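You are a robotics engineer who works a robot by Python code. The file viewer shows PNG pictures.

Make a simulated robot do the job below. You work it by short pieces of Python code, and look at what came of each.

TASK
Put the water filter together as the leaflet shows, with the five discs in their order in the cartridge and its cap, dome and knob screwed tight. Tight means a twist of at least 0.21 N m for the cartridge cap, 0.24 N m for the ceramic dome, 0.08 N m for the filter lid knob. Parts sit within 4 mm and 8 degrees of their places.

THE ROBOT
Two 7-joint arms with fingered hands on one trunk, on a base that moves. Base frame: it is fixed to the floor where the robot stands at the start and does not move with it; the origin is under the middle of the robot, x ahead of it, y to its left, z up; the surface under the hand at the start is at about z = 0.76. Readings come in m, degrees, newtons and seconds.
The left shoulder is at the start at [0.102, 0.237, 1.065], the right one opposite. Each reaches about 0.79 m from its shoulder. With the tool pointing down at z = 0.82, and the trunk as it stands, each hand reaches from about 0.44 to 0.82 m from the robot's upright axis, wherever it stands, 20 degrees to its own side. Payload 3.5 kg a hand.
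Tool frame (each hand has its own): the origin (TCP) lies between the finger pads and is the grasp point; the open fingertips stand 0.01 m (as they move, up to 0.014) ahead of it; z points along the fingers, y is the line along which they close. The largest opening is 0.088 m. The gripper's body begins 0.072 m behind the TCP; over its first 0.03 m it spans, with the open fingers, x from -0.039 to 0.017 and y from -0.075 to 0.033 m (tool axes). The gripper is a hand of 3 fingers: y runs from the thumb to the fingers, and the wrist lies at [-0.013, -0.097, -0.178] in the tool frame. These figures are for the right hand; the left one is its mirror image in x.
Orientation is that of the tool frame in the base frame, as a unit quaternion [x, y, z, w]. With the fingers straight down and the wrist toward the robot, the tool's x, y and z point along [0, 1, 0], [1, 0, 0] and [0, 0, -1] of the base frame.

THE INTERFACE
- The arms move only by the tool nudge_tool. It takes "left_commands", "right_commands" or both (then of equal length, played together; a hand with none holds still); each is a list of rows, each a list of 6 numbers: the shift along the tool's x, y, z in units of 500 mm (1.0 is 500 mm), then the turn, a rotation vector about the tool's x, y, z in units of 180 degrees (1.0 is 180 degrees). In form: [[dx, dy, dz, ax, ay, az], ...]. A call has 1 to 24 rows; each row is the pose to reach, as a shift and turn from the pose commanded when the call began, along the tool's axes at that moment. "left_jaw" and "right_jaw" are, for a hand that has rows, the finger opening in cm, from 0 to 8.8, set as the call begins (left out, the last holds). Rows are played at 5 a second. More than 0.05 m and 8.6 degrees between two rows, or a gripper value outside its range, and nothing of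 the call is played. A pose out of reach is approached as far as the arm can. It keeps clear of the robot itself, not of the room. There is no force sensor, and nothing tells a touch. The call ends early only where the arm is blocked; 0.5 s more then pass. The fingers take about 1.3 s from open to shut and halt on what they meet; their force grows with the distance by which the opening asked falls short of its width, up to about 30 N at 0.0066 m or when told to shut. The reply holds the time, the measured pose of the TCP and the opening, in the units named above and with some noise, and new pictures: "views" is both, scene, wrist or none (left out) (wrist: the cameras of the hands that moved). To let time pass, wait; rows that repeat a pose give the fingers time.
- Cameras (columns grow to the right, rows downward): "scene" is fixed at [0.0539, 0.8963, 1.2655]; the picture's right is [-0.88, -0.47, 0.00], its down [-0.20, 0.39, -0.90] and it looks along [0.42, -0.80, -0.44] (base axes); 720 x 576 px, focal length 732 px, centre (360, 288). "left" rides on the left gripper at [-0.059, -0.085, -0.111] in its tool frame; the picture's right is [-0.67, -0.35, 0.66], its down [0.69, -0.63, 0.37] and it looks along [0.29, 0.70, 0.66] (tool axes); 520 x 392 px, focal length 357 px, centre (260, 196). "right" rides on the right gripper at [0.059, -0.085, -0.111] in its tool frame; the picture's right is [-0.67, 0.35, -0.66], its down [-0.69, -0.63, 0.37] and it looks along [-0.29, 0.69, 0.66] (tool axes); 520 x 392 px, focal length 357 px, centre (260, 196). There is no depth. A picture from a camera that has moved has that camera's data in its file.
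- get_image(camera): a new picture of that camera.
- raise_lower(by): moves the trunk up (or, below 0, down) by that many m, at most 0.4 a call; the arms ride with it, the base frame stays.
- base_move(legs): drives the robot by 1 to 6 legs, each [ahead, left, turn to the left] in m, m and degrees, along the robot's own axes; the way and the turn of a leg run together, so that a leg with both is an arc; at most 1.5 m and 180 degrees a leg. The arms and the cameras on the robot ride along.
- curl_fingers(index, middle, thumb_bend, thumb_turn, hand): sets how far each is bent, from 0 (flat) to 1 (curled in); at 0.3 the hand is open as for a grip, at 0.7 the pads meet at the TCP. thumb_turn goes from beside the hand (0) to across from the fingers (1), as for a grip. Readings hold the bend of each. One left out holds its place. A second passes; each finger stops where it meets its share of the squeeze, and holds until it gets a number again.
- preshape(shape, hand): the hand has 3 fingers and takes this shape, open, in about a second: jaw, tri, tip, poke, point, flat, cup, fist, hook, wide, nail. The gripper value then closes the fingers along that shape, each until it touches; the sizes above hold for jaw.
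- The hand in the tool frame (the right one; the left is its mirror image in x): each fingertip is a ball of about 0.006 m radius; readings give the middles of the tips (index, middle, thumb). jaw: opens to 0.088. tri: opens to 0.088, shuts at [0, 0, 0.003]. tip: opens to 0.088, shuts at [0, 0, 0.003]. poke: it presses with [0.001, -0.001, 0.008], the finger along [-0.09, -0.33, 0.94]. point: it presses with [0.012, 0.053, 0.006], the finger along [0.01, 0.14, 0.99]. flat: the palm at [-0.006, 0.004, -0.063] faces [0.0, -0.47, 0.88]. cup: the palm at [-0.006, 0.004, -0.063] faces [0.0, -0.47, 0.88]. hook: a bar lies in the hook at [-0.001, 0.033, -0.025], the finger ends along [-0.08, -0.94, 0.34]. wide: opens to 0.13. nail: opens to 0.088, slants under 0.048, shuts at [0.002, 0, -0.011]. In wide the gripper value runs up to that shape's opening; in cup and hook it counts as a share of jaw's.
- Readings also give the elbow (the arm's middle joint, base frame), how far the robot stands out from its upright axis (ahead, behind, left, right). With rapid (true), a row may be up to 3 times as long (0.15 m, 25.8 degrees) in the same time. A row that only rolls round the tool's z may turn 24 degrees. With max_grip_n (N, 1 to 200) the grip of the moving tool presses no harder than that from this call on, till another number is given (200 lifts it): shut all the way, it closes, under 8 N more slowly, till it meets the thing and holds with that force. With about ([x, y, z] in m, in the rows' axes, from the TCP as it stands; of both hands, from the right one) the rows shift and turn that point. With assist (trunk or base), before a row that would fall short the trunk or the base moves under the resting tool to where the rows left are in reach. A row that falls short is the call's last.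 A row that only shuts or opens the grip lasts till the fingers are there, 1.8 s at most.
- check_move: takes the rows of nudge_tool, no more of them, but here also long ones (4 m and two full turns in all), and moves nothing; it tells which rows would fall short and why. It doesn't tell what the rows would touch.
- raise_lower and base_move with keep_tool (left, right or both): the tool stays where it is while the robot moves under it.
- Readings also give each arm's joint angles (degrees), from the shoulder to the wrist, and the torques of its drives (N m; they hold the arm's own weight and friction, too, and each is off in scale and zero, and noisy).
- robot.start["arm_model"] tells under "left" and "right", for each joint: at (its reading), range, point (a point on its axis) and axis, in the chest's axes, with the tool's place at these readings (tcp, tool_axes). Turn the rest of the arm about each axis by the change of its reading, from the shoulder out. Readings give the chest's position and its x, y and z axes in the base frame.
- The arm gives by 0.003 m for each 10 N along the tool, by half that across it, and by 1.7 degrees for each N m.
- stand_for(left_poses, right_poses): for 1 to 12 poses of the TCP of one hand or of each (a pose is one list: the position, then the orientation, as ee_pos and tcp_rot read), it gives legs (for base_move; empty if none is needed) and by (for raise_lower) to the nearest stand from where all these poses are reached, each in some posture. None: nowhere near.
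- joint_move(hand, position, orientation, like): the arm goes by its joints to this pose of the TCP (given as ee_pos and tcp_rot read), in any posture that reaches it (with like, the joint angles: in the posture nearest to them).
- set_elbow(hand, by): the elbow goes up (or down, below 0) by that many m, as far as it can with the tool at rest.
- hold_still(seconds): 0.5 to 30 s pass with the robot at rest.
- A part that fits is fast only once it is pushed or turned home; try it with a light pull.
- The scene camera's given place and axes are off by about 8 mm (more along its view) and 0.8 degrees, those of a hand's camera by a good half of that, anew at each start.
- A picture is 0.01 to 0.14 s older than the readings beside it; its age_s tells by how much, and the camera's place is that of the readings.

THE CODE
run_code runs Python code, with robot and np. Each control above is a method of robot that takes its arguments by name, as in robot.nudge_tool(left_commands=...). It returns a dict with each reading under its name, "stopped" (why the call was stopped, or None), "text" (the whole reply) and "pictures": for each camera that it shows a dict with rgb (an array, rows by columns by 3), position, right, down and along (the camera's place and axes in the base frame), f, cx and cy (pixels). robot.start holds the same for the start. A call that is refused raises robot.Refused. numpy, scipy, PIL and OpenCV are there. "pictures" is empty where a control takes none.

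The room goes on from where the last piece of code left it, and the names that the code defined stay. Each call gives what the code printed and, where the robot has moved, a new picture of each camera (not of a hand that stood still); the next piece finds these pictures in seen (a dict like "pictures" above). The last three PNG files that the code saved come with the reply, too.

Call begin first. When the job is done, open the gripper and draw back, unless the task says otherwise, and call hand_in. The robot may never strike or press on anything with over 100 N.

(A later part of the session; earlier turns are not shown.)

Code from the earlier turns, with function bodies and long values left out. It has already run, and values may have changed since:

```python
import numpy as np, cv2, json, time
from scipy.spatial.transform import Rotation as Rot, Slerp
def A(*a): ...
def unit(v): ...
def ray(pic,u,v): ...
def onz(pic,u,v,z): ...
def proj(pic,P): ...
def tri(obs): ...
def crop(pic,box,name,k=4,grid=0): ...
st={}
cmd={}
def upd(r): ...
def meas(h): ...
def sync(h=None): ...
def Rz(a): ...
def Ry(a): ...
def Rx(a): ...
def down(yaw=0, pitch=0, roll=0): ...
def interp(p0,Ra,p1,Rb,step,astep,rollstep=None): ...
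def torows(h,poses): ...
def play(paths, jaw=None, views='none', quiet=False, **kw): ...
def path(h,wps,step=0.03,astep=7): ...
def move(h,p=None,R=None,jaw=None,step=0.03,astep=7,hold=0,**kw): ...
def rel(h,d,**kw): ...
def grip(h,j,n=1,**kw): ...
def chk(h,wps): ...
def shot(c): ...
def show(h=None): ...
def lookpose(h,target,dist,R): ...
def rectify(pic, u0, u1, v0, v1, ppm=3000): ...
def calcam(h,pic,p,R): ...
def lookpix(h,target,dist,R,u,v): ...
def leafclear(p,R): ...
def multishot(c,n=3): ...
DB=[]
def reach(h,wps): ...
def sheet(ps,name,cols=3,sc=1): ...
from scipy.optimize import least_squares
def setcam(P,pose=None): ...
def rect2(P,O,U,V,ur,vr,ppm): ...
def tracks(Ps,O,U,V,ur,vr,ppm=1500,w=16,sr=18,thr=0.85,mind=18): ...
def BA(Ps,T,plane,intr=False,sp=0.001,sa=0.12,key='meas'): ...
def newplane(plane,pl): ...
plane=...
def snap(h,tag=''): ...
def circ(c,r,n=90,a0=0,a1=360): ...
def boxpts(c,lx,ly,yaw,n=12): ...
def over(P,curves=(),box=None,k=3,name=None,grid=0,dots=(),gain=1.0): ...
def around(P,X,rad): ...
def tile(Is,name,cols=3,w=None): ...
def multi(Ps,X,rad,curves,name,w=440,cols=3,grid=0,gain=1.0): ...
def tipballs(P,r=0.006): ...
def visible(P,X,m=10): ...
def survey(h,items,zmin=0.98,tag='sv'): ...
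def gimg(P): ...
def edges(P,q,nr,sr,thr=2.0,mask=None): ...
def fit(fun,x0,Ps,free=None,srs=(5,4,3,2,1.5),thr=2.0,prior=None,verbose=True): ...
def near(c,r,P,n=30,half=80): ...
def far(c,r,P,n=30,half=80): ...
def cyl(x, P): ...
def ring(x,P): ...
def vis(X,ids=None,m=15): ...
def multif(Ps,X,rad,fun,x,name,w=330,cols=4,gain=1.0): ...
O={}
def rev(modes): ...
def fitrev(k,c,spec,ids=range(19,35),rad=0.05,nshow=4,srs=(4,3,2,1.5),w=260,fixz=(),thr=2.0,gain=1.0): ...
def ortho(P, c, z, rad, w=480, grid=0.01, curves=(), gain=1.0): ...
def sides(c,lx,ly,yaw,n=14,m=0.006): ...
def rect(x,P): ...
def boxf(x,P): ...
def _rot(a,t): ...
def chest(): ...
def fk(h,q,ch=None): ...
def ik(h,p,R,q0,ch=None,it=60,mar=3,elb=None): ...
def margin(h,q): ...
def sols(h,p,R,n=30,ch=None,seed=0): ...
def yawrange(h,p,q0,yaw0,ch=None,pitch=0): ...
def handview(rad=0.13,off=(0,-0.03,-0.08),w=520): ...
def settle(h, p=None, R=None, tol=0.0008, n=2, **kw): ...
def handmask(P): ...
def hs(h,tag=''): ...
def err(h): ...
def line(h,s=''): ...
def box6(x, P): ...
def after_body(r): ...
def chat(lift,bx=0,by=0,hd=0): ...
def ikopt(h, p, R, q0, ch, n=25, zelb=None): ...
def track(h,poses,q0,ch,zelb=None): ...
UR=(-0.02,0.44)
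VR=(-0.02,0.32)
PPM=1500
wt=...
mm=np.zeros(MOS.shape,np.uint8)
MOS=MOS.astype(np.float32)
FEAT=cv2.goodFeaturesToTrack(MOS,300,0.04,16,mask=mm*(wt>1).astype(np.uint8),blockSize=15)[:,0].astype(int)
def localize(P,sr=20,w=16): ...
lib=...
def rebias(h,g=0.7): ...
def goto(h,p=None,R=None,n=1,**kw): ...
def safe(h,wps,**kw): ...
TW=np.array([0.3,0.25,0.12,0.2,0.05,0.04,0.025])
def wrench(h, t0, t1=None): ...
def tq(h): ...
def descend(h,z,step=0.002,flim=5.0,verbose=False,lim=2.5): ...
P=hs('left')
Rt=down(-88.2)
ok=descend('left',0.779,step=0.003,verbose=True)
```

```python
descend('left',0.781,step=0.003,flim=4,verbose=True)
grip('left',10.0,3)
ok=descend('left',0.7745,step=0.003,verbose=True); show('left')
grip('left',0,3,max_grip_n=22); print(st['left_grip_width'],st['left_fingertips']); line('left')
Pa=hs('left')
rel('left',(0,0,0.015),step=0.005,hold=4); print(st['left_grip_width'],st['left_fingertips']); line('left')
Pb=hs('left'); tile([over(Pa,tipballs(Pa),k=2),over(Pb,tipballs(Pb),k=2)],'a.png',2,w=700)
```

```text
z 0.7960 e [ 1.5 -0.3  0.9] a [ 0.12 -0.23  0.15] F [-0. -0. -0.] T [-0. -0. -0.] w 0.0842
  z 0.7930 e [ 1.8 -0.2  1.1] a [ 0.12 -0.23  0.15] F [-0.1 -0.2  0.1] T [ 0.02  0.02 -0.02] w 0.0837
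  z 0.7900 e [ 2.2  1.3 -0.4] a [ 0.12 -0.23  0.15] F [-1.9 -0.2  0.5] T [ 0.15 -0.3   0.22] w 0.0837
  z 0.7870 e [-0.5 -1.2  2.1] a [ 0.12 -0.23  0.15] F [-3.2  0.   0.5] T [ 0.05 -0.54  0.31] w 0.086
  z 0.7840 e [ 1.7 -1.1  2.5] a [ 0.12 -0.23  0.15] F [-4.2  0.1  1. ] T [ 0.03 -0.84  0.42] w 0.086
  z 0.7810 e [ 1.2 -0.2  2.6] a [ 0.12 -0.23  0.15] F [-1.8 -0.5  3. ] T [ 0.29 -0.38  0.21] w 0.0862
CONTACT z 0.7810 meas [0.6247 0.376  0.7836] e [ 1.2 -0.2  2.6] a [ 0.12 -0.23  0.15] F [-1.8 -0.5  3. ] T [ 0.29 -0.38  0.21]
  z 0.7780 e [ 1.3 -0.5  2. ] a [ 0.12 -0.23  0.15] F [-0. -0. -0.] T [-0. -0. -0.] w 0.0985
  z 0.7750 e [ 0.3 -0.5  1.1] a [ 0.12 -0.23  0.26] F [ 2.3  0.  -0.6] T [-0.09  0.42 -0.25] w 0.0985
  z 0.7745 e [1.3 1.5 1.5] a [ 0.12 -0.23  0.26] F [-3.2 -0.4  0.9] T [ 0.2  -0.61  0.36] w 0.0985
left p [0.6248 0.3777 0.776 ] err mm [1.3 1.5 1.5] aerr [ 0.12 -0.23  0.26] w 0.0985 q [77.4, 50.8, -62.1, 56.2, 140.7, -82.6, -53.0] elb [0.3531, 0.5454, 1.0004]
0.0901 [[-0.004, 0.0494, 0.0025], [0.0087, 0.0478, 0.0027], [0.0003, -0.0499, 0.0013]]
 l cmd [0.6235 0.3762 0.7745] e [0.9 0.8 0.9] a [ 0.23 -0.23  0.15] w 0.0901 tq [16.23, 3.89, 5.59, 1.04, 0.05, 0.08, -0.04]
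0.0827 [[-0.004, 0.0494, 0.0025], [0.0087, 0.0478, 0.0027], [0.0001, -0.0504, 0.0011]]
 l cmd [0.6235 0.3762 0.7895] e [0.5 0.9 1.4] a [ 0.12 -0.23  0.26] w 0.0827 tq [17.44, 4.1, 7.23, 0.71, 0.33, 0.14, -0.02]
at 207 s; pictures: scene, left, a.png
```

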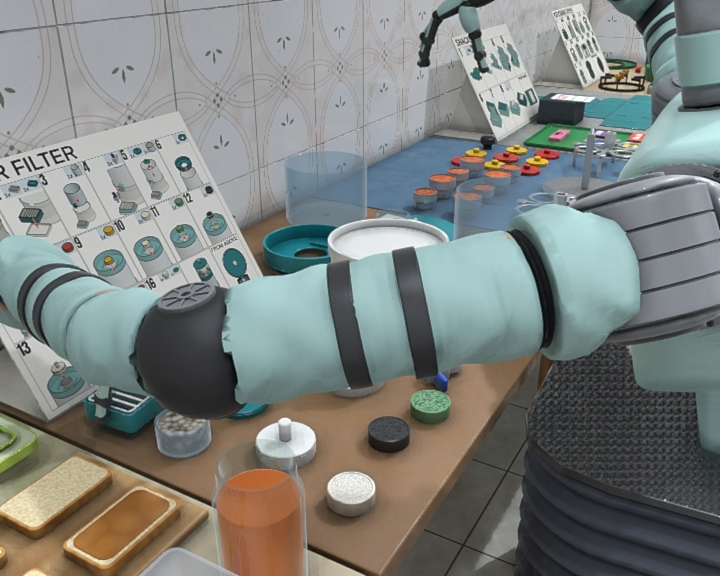

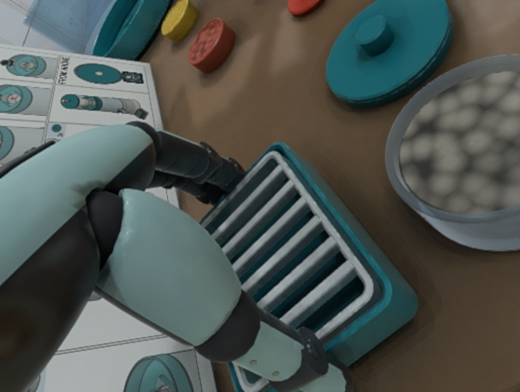

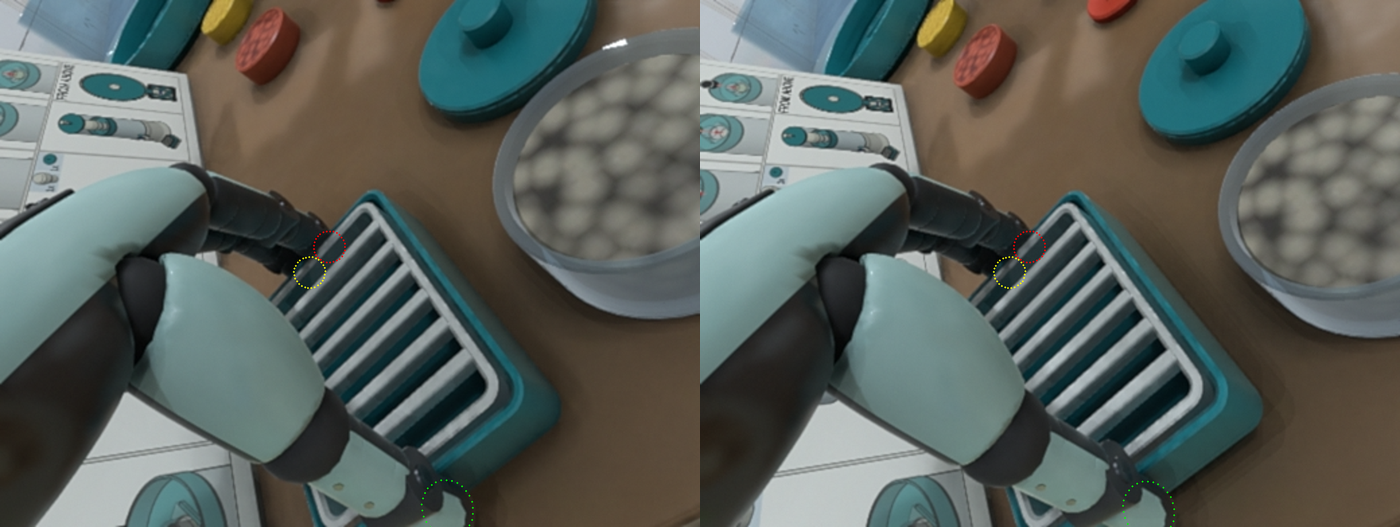

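```python
print(Pa['meas'][0],Pb['meas'][0])
I1=ortho(Pa,(0.6243,0.3775),0.783,0.06,w=700)
Rh=down(-92.3)
safe('left',[((0.6235,0.3762,0.90),Rt),((0.45,0.30,0.91),Rt),((0.34,0.10,0.91),Rh),((0.338,0.002,0.90),Rh)],step=0.025); show('left')
goto('left',(0.342,0.002,0.84),Rh,step=0.015); show('left')
P=hs('left'); h_=O['holder']
tile([I1,ortho(P,h_[:2],0.7695,0.06,w=700)],'a.png')
```

```text
[0.6244 0.377  0.7754] [0.624  0.3771 0.7909]
left p [0.3391 0.0003 0.8991] err mm [ 1.1 -1.7 -0.9] aerr [-0.   -0.11  0.35] w 0.0836 q [105.0, 25.0, -75.4, 109.7, 96.8, -60.6, 34.8] elb [0.4002, 0.3774, 1.0909]
left p [0.3427 0.0013 0.8399] err mm [ 0.7 -0.7 -0.1] aerr [ 0.11 -0.23 -0.34] w 0.079 q [97.9, 23.2, -79.6, 108.1, 88.2, -57.4, 32.3] elb [0.401, 0.3806, 1.0483]
at 216 s; pictures: scene, left, a.png
```

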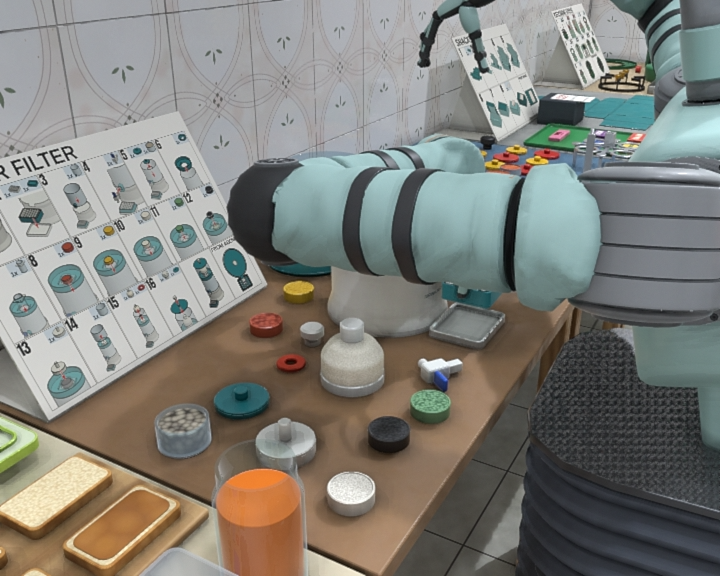

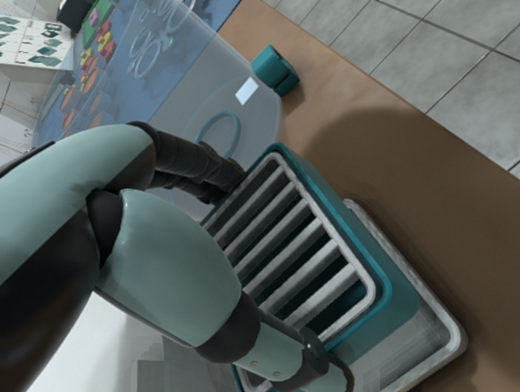

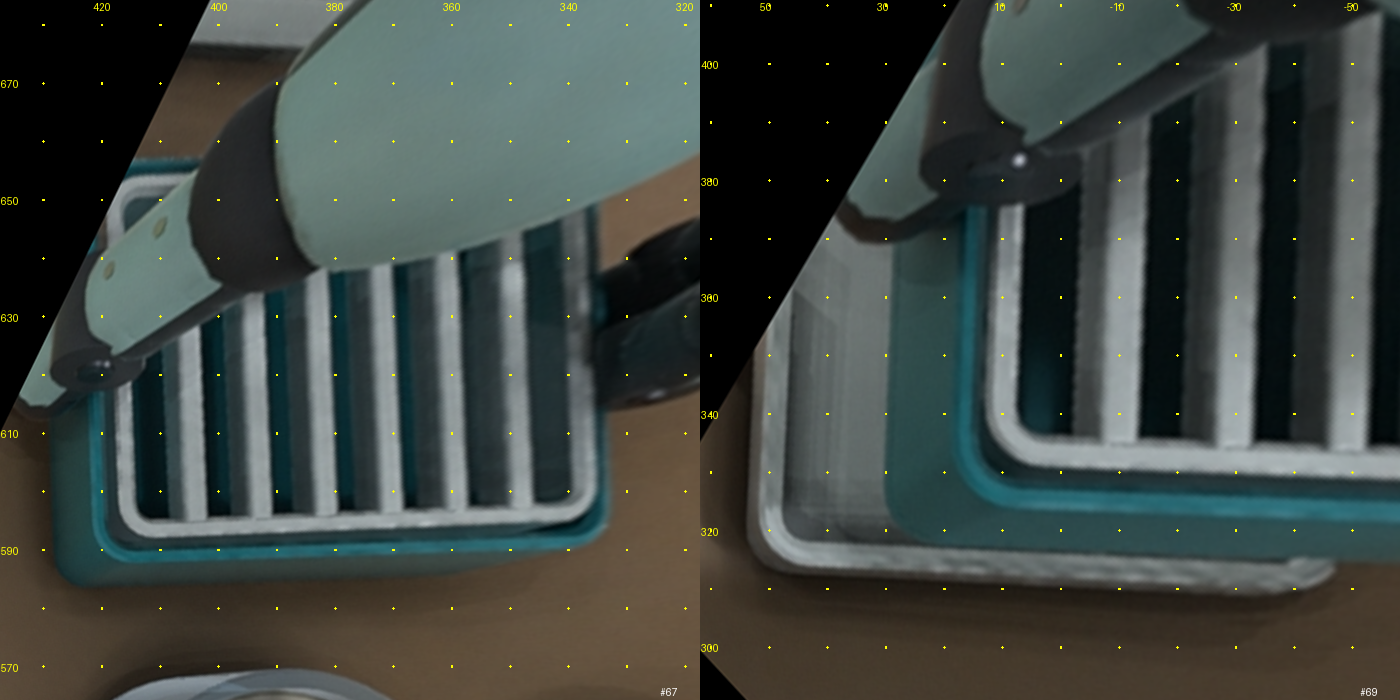

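```python
move('left',(0.3505,0.0014,0.835),Rh,quiet=True)
descend('left',0.800,step=0.007,flim=5,verbose=True)
goto('left',(0.351,0.0014,0.790),Rh,step=0.005); show('left')
P=hs('left'); Sx=snap('scene')
tile([ortho(P,h_[:2],0.7695,0.06,w=600),ortho(P,h_[:2],P['meas'][0][2]+0.0076,0.06,w=600),crop(Sx,(410,260,530,360),None,5)],'a.png',2)
```

```text
z 0.8280 e [-1.7  0.6 -0.2] a [ 0.11 -0.12 -0.22] F [-0. -0. -0.] T [-0. -0. -0.] w 0.079
  z 0.8210 e [-0.2  0.6 -1.6] a [ 0.11 -0.23 -0.22] F [-1.2 -0.5 -1.1] T [ 0.03 -0.27  0.18] w 0.079
  z 0.8140 e [ 1.1 -0.9 -0.4] a [ 0.11 -0.12 -0.22] F [ 2.  -1.2 -0. ] T [ 0.2   0.4  -0.26] w 0.079
  z 0.8070 e [ 1.5  1.2 -0.6] a [ 0.11 -0.23 -0.22] F [-0.   1.3  1.3] T [-0.13 -0.03  0.03] w 0.079
  z 0.8000 e [ 0.   1.2 -0.9] a [ 0.11 -0.12 -0.22] F [ 1.6 -2.3 -0.3] T [ 0.37  0.35 -0.22] w 0.079
left p [0.3516 0.0009 0.7899] err mm [ 0.6 -0.5 -0.1] aerr [ 0.11 -0.23 -0.22] w 0.079 q [91.9, 21.0, -82.5, 103.7, 82.7, -54.3, 28.0] elb [0.3971, 0.3818, 1.0139]
at 221 s; pictures: scene, left, a.png
```

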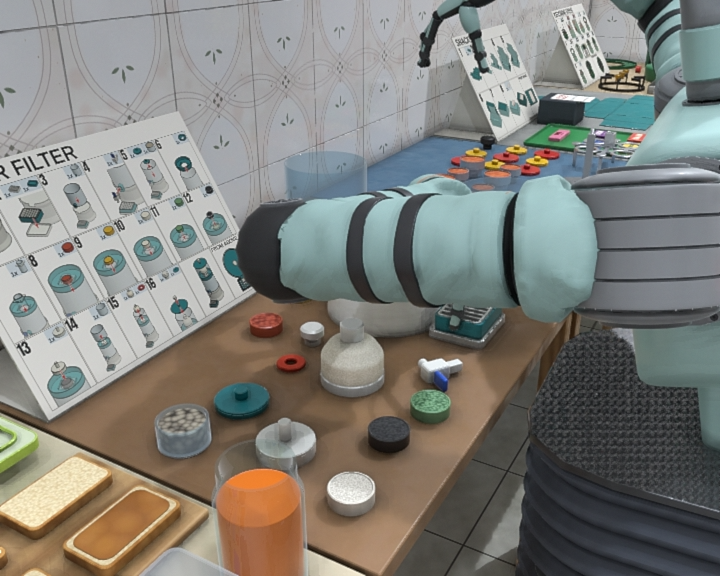

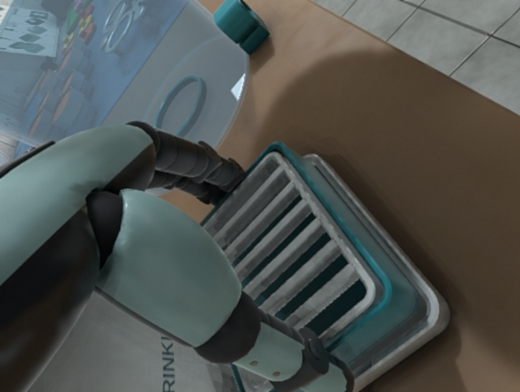

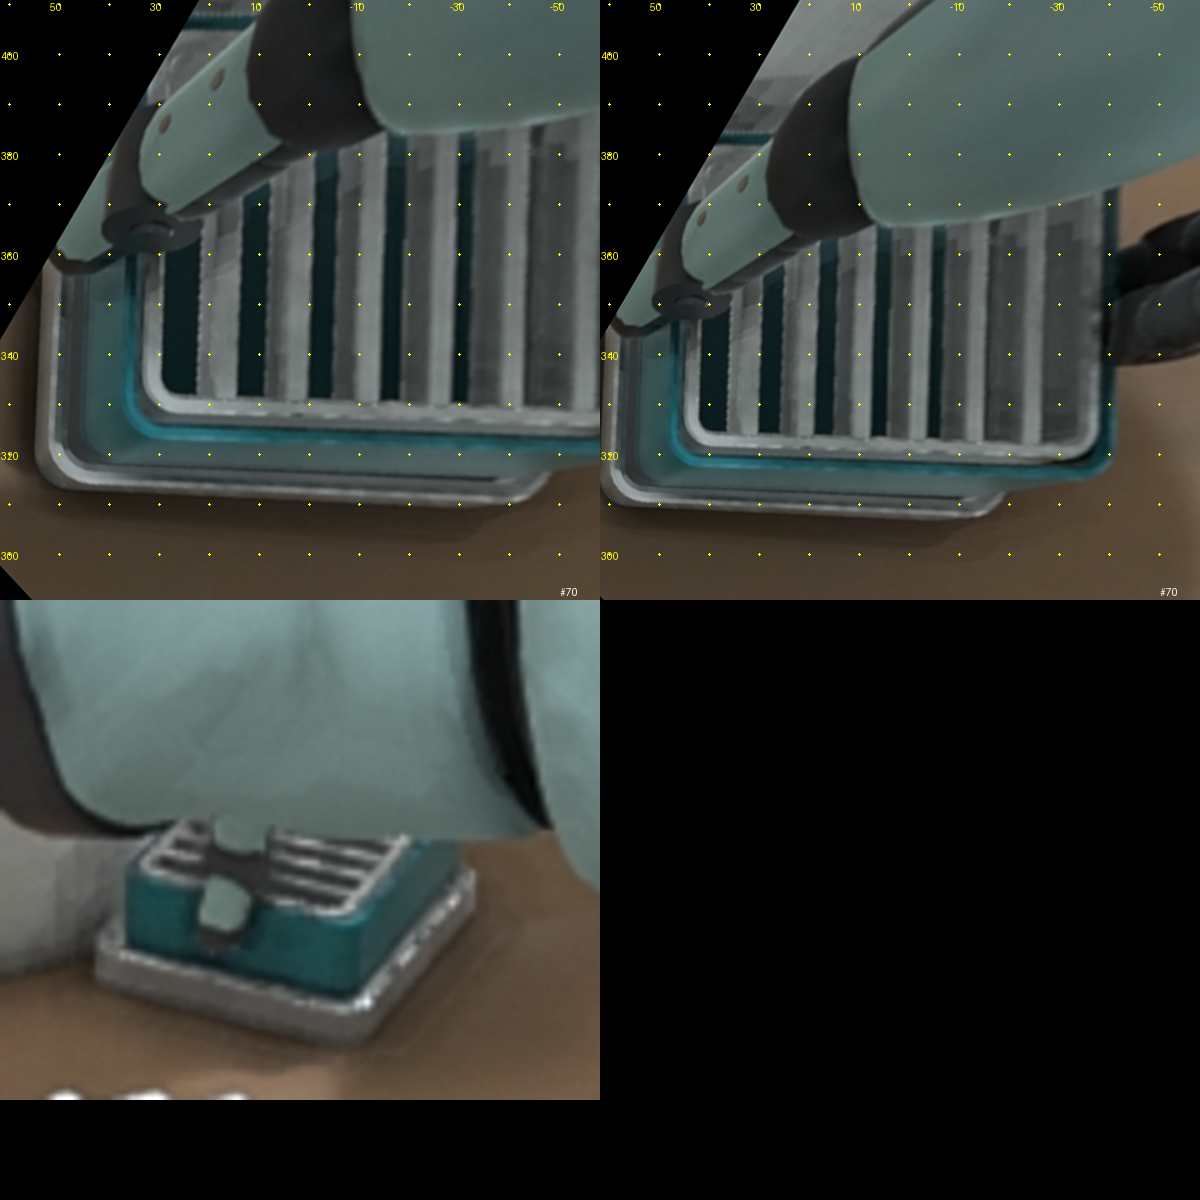

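```python
ok=descend('left',0.775,step=0.002,flim=5,verbose=True); show('left')
P=hs('left')
if meas('left')[0][2]<0.7815:
    grip('left',10.2,3); rel('left',(-0.004,0,0.03),step=0.01,quiet=True); rel('left',(-0.01,0,0.05),step=0.02,hold=1,quiet=True)
Pb=hs('left'); Sx=snap('scene')
tile([over(P,k=1),ortho(Pb,h_[:2],0.786,0.06,w=500),crop(Sx,(410,260,530,360),None,4)],'a.png',3)
```

```text
z 0.7880 e [-0.7  1.6 -1.7] a [ 0.11 -0.12 -0.22] F [-0. -0. -0.] T [-0. -0. -0.] w 0.079
  z 0.7860 e [-0.4  1.  -1. ] a [ 0.11 -0.12 -0.22] F [ 1.1 -2.8 -1.9] T [ 0.25  0.15 -0.09] w 0.079
  z 0.7840 e [-0.3  0.5 -0.9] a [ 0.11 -0.12 -0.22] F [ 0.7 -1.8 -0.9] T [ 0.27  0.16 -0.15] w 0.0791
  z 0.7820 e [ 0.2 -0.4 -0.6] a [ 0.23 -0.12 -0.22] F [-1.3  0.8  2.8] T [-0.11 -0.31  0.24] w 0.0791
  z 0.7800 e [-0.8 -0.8  1.9] a [ 0.34 -0.12 -0.34] F [-0.3  0.9  9. ] T [ 0.25 -0.36  0.24] w 0.0791
CONTACT z 0.7800 meas [0.3502 0.0006 0.7819] e [-0.8 -0.8  1.9] a [ 0.34 -0.12 -0.34] F [-0.3  0.9  9. ] T [ 0.25 -0.36  0.24]
left p [0.3502 0.0006 0.7819] err mm [-0.8 -0.8  1.9] aerr [ 0.34 -0.12 -0.34] w 0.0791 q [91.2, 20.6, -83.1, 103.1, 81.9, -54.0, 27.7] elb [0.3936, 0.38, 1.0066]
at 224 s; pictures: scene, left, a.png
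```

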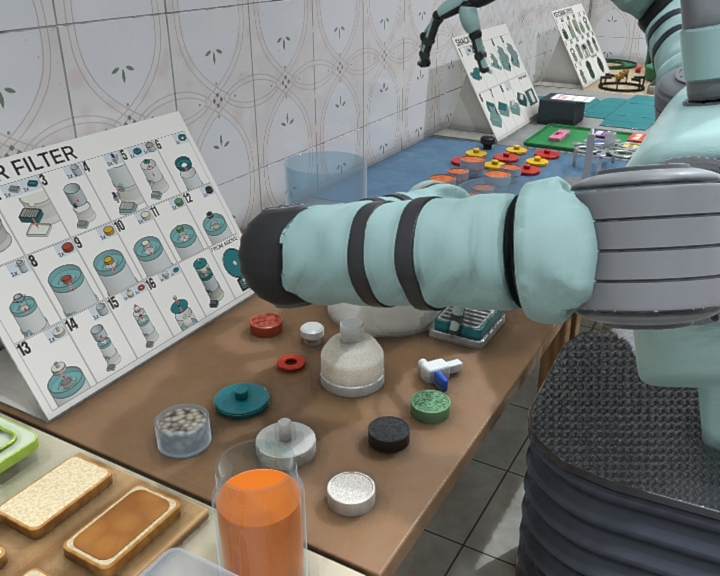

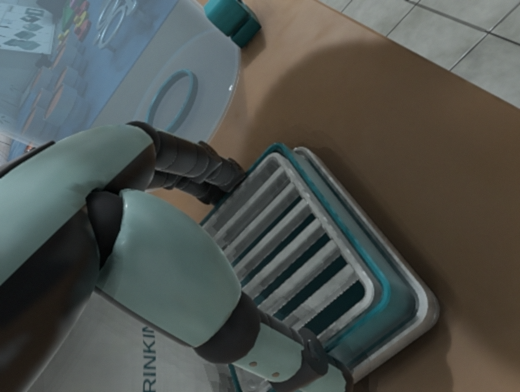

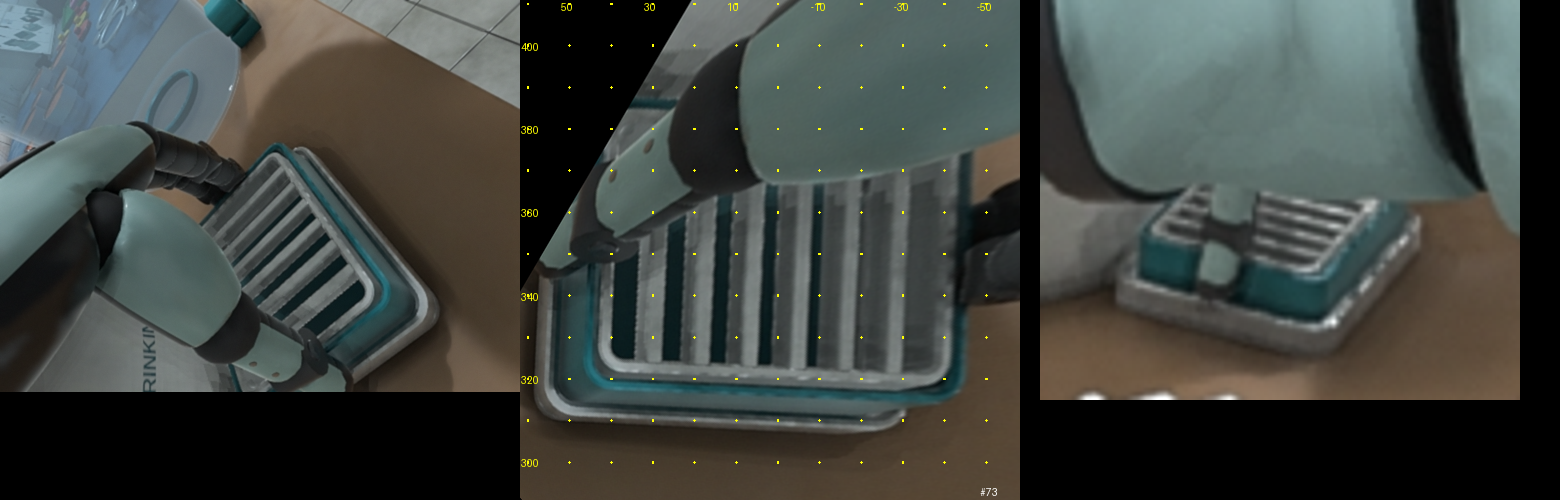

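```python
rel('left',(0,0,0.0015),quiet=True)
grip('left',10.2,3,quiet=True); rel('left',(-0.003,0,0.03),step=0.01,quiet=True); rel('left',(-0.01,0,0.05),step=0.02,hold=1,quiet=True)
Pb=hs('left')
move('left',(0.35,0.08,0.93),Rh,quiet=True); move('left',(0.37,0.10,0.97),down(-70,-15),quiet=True,hold=1); Pc=hs('left'); Sx=snap('scene')
tile([ortho(Pb,h_[:2],0.787,0.06,w=500),ortho(Pc,h_[:2],0.787,0.06,w=500),crop(Sx,(410,260,530,360),None,4)],'a.png',3)
```

```text
at 232 s; pictures: scene, left, a.png
```

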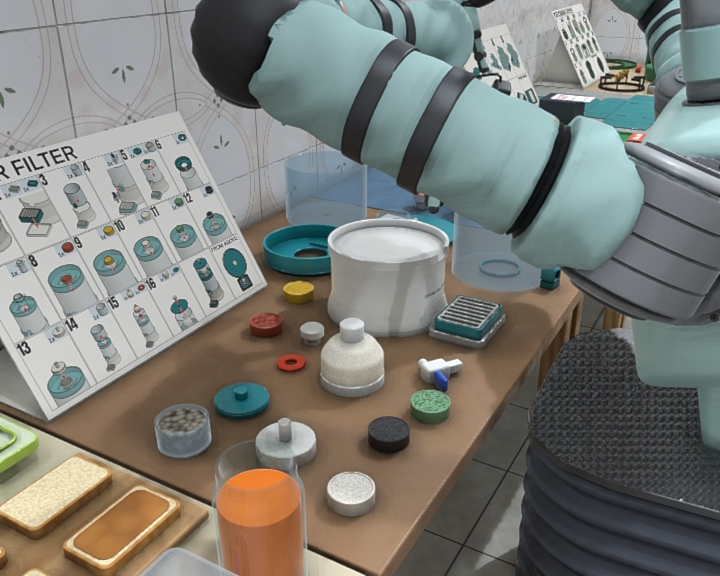

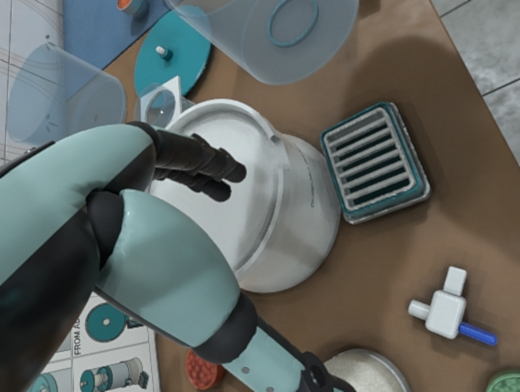

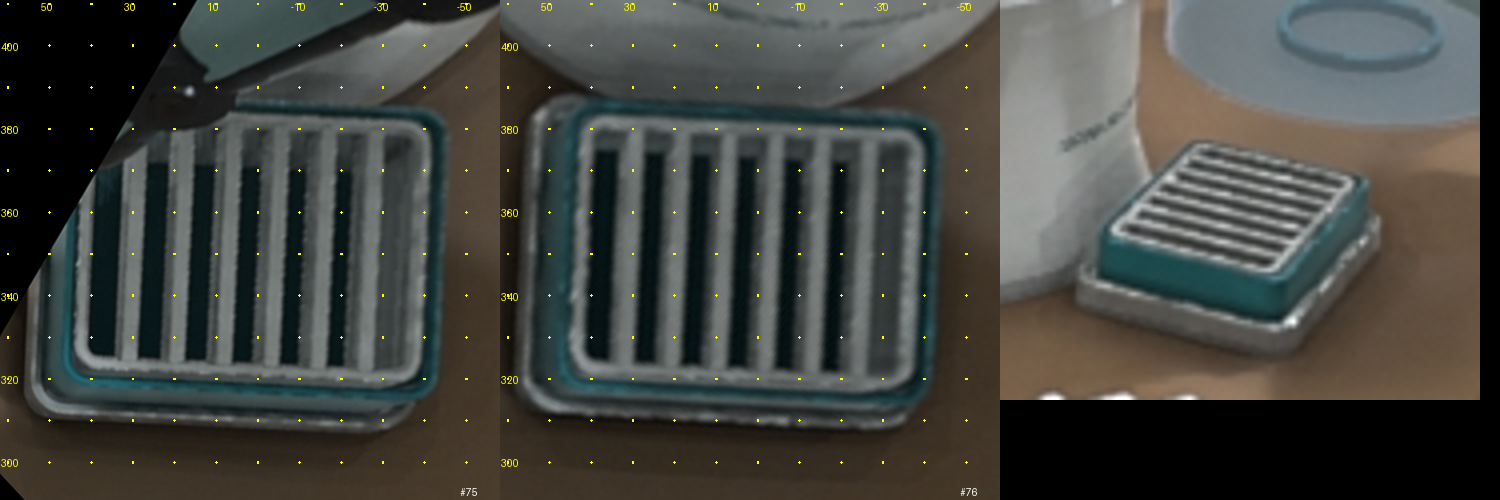

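```python
def rimposes(c,z,yaw,r=0.0785):
    n=Rz(yaw).apply([0,1,0]); C=A(c[0],c[1],z)
    return {'left':(C+r*n,down(yaw-90)),'right':(C-r*n,down(yaw+90))}
seq=[rimposes((0.370,-0.208),0.885,-12.3),rimposes((0.370,-0.208),1.02,-12.3),rimposes((0.48,-0.003),1.02,-2.3),rimposes((0.48,-0.003),0.99,-2.3)]
def branches(h,poses,ch,n=14,zelb=1.0):
    out=[]
    for m,q,el in sols(h,*poses[0],n=n,ch=ch):
        q,ok=ikopt(h,*poses[0],q,ch,zelb=zelb)
        if any(abs(q-o[0])[4:].max()<25 for o in out): continue
        t=track(h,poses,q,ch,zelb=zelb)
        if t is not None: out.append(t)
    return sorted(out,key=lambda t:-min(margin(h,q).min() for q in t))
def report(h,poses,ch,k=2):
    for t in branches(h,poses,ch)[:k]: print('   ',h,'m',round(min(margin(h,q).min() for q in t)),[q.round().astype(int).tolist() for q in (t[0],t[-1])],'elb z',round(min(fk(h,q,ch)[2][3][2] for q in t),2))
for lift,bx,by in[(0,0,-0.1),(0.1,0,-0.1),(0.1,-0.05,-0.05),(0.1,0,0)]:
    print(lift,bx,by); ch=chat(lift,bx,by)
    for h in['left','right']: report(h,[s_[h] for s_ in seq],ch)
print(st['left_joint angles'],st['right_joint angles'])
```

```text
0 0 -0.1
    left m 27 [[126, 47, -109, 117, -57, 28, 137], [92, 78, -61, 105, -77, 84, 110]] elb z 1.12
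    left m 24 [[96, 48, -74, 117, -97, 60, 148], [92, 78, -61, 105, -77, 84, 110]] elb z 1.08
    right m 3 [[41, 87, -24, 141, 118, -66, 2], [97, 46, -56, 101, 126, -82, 11]] elb z 1.05
    right m 3 [[42, 88, -25, 141, -97, 65, 146], [94, 44, -52, 101, -105, 86, 144]] elb z 1.06
0.1 0 -0.1
    left m 37 [[72, 37, -73, 102, -106, 60, 133], [73, 66, -62, 96, -84, 77, 104]] elb z 1.1
    left m 30 [[75, 38, -77, 103, 108, -56, -15], [56, 54, -33, 95, 131, -100, -17]] elb z 1.09
    right m 12 [[30, 69, -37, 127, -115, 66, 136], [75, 36, -55, 92, -112, 79, 135]] elb z 1.07
    right m 12 [[33, 72, -41, 127, 101, -62, -9], [76, 37, -56, 92, 113, -78, -1]] elb z 1.09
0.1 -0.05 -0.05
    left m 47 [[85, 28, -85, 83, -85, 52, 125], [82, 55, -69, 81, -82, 77, 102]] elb z 1.14
    left m 36 [[78, 26, -74, 83, 115, -61, -23], [64, 42, -35, 80, 126, -103, -18]] elb z 1.09
    right m 26 [[35, 74, -40, 114, 115, -64, -25], [72, 36, -46, 81, 118, -89, -10]] elb z 1.1
    right m 26 [[37, 75, -43, 114, -98, 62, 121], [90, 45, -78, 82, -80, 63, 121]] elb z 1.11
0.1 0 0
    left m 40 [[104, 19, -107, 88, -59, 27, 132], [84, 55, -72, 95, -84, 67, 119]] elb z 1.19
    left m 39 [[83, 21, -81, 88, 108, -53, -12], [66, 45, -45, 95, 123, -90, -11]] elb z 1.1
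    right m 20 [[13, 79, -21, 120, -97, 66, 112], [74, 54, -59, 99, -97, 74, 127]] elb z 1.11
    right m 20 [[12, 77, -19, 120, 119, -69, -31], [65, 48, -46, 99, 120, -86, -6]] elb z 1.1
[121.9, 41.3, -79.4, 115.3, 119.7, -74.2, 52.9] [95.2, 99.5, -41.8, 124.9, -125.8, 112.8, -155.6]
at 232 s; pictures: none, as the robot has not moved
```

```python
upd(robot.preshape(shape='jaw',hand='left'))
safe('left',[((0.42,0.30,1.02),down(-80))])
after_body(robot.raise_lower(by=0.1))
def base_to(x,y,hd=0):
    X,Y,H=st['robot x, y, heading']; d=Rz(-H).apply([x-X,y-Y,0])
    after_body(robot.base_move(legs=[[float(d[0]),float(d[1]),float(hd-H)]])); print('base',st['robot x, y, heading'])
base_to(-0.04,-0.08); show()
pr=A(0.42,-0.36,1.15); Rr_=down(70)
q,ok=ikopt('right',pr,Rr_,A(60,70,-45,105,115,-75,-20),chest(),zelb=1.15); print(q,ok)
r=robot.joint_move(hand='right',position=pr.tolist(),orientation=Rr_.as_quat().tolist(),like=q.tolist()); after_body(r); show()
```

```text
base [-0.0373, -0.0773, 0.1]
left p [0.386  0.0629 1.12  ] err mm [0. 0. 0.] aerr [0. 0. 0.] w 0.0856 q [80.8, 73.3, -48.7, 113.7, 138.6, -82.6, 4.0] elb [0.2178, 0.387, 1.2189]
right p [ 0.4131 -0.3804  1.1983] err mm [0. 0. 0.] aerr [0. 0. 0.] w 0.0879 q [90.9, 92.5, -49.2, 119.0, -129.0, 109.2, -155.6] elb [0.1402, -0.5787, 1.2761]
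[  65.2296   80.4091  -27.9866   98.6449  148.4005 -102.0586    0.7432] True
left p [0.387  0.0654 1.1193] err mm [0. 0. 0.] aerr [0. 0. 0.] w 0.0856 q [80.3, 73.2, -48.6, 113.8, 138.2, -82.5, 3.9] elb [0.2196, 0.3889, 1.2226]
right p [ 0.4196 -0.3605  1.1497] err mm [0. 0. 0.] aerr [0. 0. 0.] w 0.088 q [63.9, 81.7, -27.5, 99.9, 148.4, -100.6, -0.3] elb [0.1676, -0.5784, 1.2061]
at 244 s; pictures: scene, right, left
```

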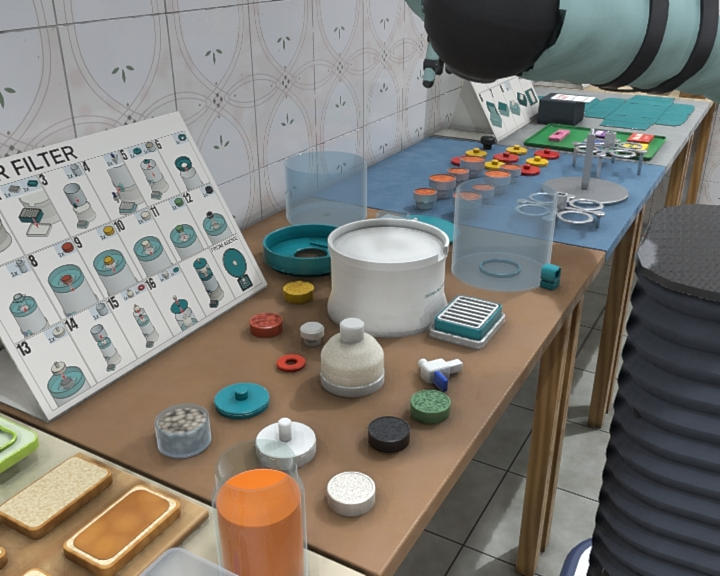

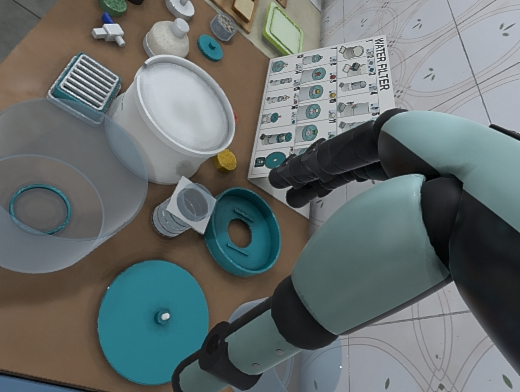

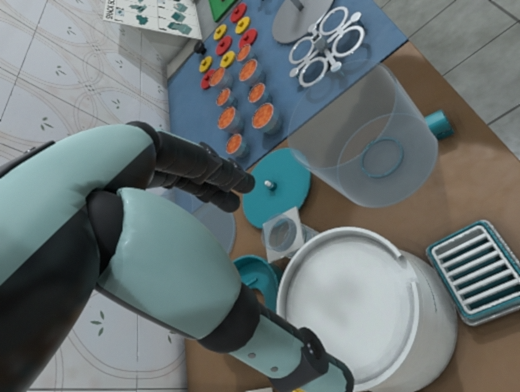

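```python
lib=r'''
H2=['left','right']
def both(T,step=0.025,astep=6,hold=1,**kw):
    n=max(len(interp(*cmd[h],*T[h],step,astep)) for h in H2); P={}
    for h in H2:
        p0,Ra=cmd[h]; rv=(Ra.inv()*T[h][1]).as_rotvec()
        P[h]=[(p0+(A(T[h][0])-p0)*i/n,Ra*Rot.from_rotvec(rv*i/n)) for i in range(1,n+1)]; P[h]+=[P[h][-1]]*hold
    return play(P,quiet=True,**kw)
def reach2(T):
    r=robot.check_move(**{h+'_commands':torows(h,[(A(T[h][0]),T[h][1])]) for h in H2}); return r['text'].startswith('every row'),r['text']
def goto2(T,n=1,**kw):
    r=both(T,**kw)
    for i in range(n):
        if r['stopped']: break
        for h in H2: rebias(h,0.75 if i==0 else 0.5)
        r=both(T)
    return r
def carry(d,yaw=0,c=None,step=0.02,astep=3,hold=1,**kw):
    # rigid move of what both hands hold
    c=(cmd['left'][0]+cmd['right'][0])/2 if c is None else A(c); d=A(d)
    n=int(max(1,np.ceil(np.linalg.norm(d)/step-1e-6),np.ceil(abs(yaw)/astep))); P={}
    for h in H2:
        p0,Ra=cmd[h]; P[h]=[(c+d*i/n+Rz(yaw*i/n).apply(p0-c),Rz(yaw*i/n)*Ra) for i in range(1,n+1)]; P[h]+=[P[h][-1]]*hold
    return play(P,quiet=True,**kw)
def descend2(dz,step=0.002,flim=5,verbose=True):
    t0=None; done=0
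    while done<dz-1e-6:
        s_=min(step,dz-done); r=carry((0,0,-s_)); done+=s_
        if t0 is None: t0={h:tq(h) for h in H2}
        W={h:wrench(h,t0[h]) for h in H2}
        if verbose: print('  z %.4f'%cmd['left'][0][2],*[(h[0],err(h)[0].round(1).tolist(),W[h][:3].round(1).tolist()) for h in H2])
        if r['stopped'] or max(W[h][2] for h in H2)>flim: print('CONTACT',[meas(h)[0] for h in H2]); return False
    return True
'''
open('lib12.py','w').write(lib); exec(lib)
T=rimposes((0.370,-0.208),1.05,-12.3); print(reach2(T)[1][:300])
both(T,jaw=4.0); show()
T=rimposes((0.370,-0.208),0.935,-12.3); print(reach2(T)[1][:300])
goto2(T); show()
Pl=hs('left');Pr=hs('right')
f=rev(['a','a','a']); x=fit(f,O['ltank'],[Pl,Pr],free=[0,1,3],srs=(4,3,2,1.5))
tile([over(P,f(x,P)+tipballs(P),k=2) for P in(Pl,Pr)],'a.png',2,w=780)
```

```text
every row is in reach
left fingertips at the last pose, as now bent (base frame): [[0.371, -0.18, 1.048], [0.385, -0.183, 1.046], [0.398, -0.083, 1.049]]
right fingertips at the last pose, as now bent (base frame): [[0.359, -0.235, 1.049], [0.373, -0.237, 1.048], [0.343, -0.333, 1.05]]
left p [ 0.3866 -0.1305  1.0491] err mm [-0.1229  0.8019 -0.9   ] aerr [ 0.26  0.32 -0.22] w 0.0393 q [86.2, 35.4, -58.4, 95.5, 127.0, -82.1, -3.9] elb [0.3205, 0.2232, 1.1684]
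right p [ 0.3543 -0.2847  1.0504] err mm [ 1.0229 -0.0019  0.4   ] aerr [0.13 0.1  0.13] w 0.0392 q [48.7, 78.7, -25.9, 122.9, 133.1, -83.4, -1.0] elb [0.1528, -0.5861, 1.1604]
every row is in reach
left fingertips at the last pose, as now bent (base frame): [[0.376, -0.157, 0.931], [0.39, -0.161, 0.931], [0.392, -0.106, 0.932]]
right fingertips at the last pose, as now bent (base frame): [[0.353, -0.258, 0.933], [0.367, -0.261, 0.933], [0.347, -0.309, 0.933]]
left p [ 0.3872 -0.1318  0.9373] err mm [ 0.4771 -0.4981  2.3   ] aerr [-0.11  0.01 -0.1 ] w 0.0393 q [73.8, 31.5, -62.2, 94.4, 113.2, -74.7, -11.5] elb [0.3104, 0.2271, 1.0964]
right p [ 0.3532 -0.2854  0.9359] err mm [-0.0771 -0.7019  0.9   ] aerr [0.13 0.1  0.13] w 0.0392 q [34.2, 70.7, -28.9, 122.3, 115.2, -75.6, -9.5] elb [0.1392, -0.5802, 1.0881]
   n 235 med 0.51 [ 0.3704 -0.2094  0.0797  0.9003  0.0773  0.7598  0.0342  0.7635]
at 249 s; pictures: scene, right, left, a.png
```

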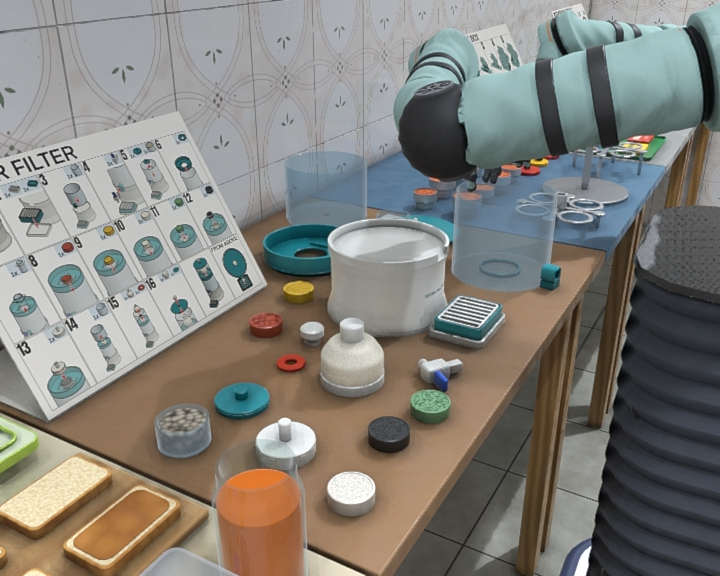

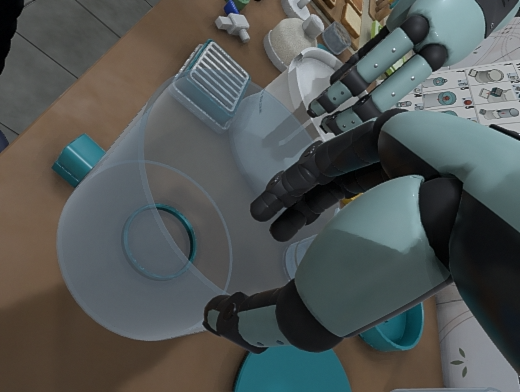

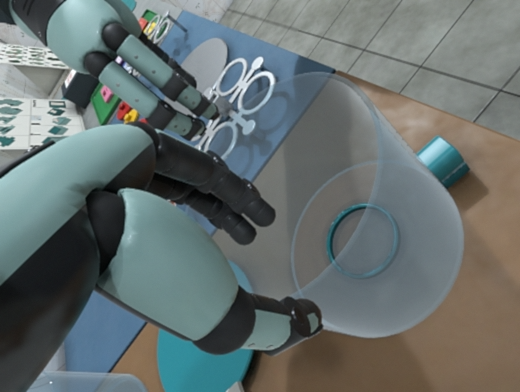

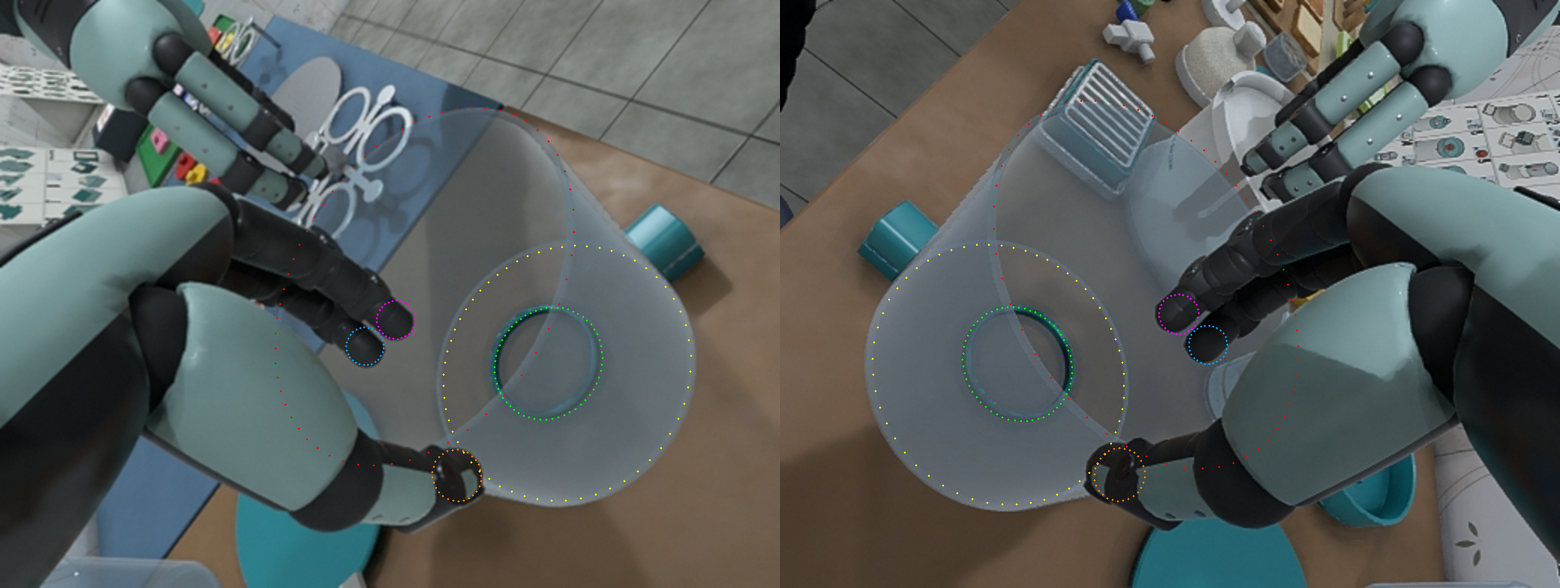

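```python
goto2(rimposes((0.3702,-0.2087),0.915,-12.3))
ok=descend2(0.031,step=0.008)
if ok:
    r=play({h:[cmd[h]]*4 for h in H2},jaw=0,max_grip_n=18,quiet=True)
    for h in H2: line(h); print(st[h+'_fingertips'])
    P0=[hs(h) for h in H2]; t0={h:tq(h) for h in H2}
    carry((0,0,0.012),step=0.004,hold=2)
    for h in H2: line(h); print(st[h+'_fingertips'],wrench(h,t0[h]).round(1))
    P1=[hs(h) for h in H2]
    tile([over(P,k=1) for P in P0+P1],'a.png',2)
```

```text
z 0.9070 ('l', [1.5, -2.5, 0.3], [-0.0, -0.0, -0.0]) ('r', [1.4, -0.0, -1.4], [-0.0, -0.0, -0.0])
  z 0.8990 ('l', [0.4, -0.6, -0.6], [-1.9, 3.1, 0.1]) ('r', [0.6, 1.2, -0.1], [-0.4, 1.4, 1.1])
  z 0.8910 ('l', [-0.3, -0.9, 0.6], [-0.1, 1.3, -0.8]) ('r', [-0.3, -0.1, 1.4], [0.8, -0.6, 0.1])
  z 0.8840 ('l', [-0.4, -2.1, 0.9], [0.6, 1.3, 0.2]) ('r', [1.1, 0.9, -0.3], [1.3, -0.9, 0.2])
 l cmd [ 0.3869 -0.132   0.884 ] e [-0.9 -2.5  0.8] a [-0.1   0.13 -0.1 ] w 0.0001 tq [15.65, 2.11, 8.22, 2.04, -0.04, -0.06, -0.02]
[[-0.004, 0.003, 0.0035], [0.0085, 0.0042, 0.0033], [-0.0011, -0.0074, 0.0018]]
 r cmd [ 0.3535 -0.2854  0.884 ] e [ 0.6  1.2 -0.4] a [-0.11  0.01  0.13] w 0.0004 tq [7.92, 6.62, 5.21, 1.16, 0.03, 0.04, -0.08]
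[[0.0047, 0.0043, 0.0043], [-0.0082, 0.0048, 0.0041], [-0.0005, -0.0067, 0.0018]]
 l cmd [ 0.3869 -0.132   0.896 ] e [ 1.5 -1.5  0.6] a [-0.1   0.13 -0.1 ] w 0.0001 tq [15.5, 2.81, 8.81, 1.45, 0.05, -0.1, -0.06]
[[-0.004, 0.003, 0.0035], [0.0085, 0.0042, 0.0033], [-0.0011, -0.0074, 0.0018]] [-2.5 -1.2 -0.8  0.2 -0.5  0.3]
 r cmd [ 0.3535 -0.2854  0.896 ] e [-0.8  0.3 -0.3] a [-0.11  0.01  0.13] w 0.0004 tq [8.01, 6.64, 5.23, 1.5, 0.13, -0.01, -0.04]
[[0.0047, 0.0043, 0.0043], [-0.0085, 0.0048, 0.0029], [0.0011, -0.0054, 0.002]] [ 1.  -0.3 -1.   0.2  0.   0. ]
at 256 s; pictures: scene, right, left, a.png
```

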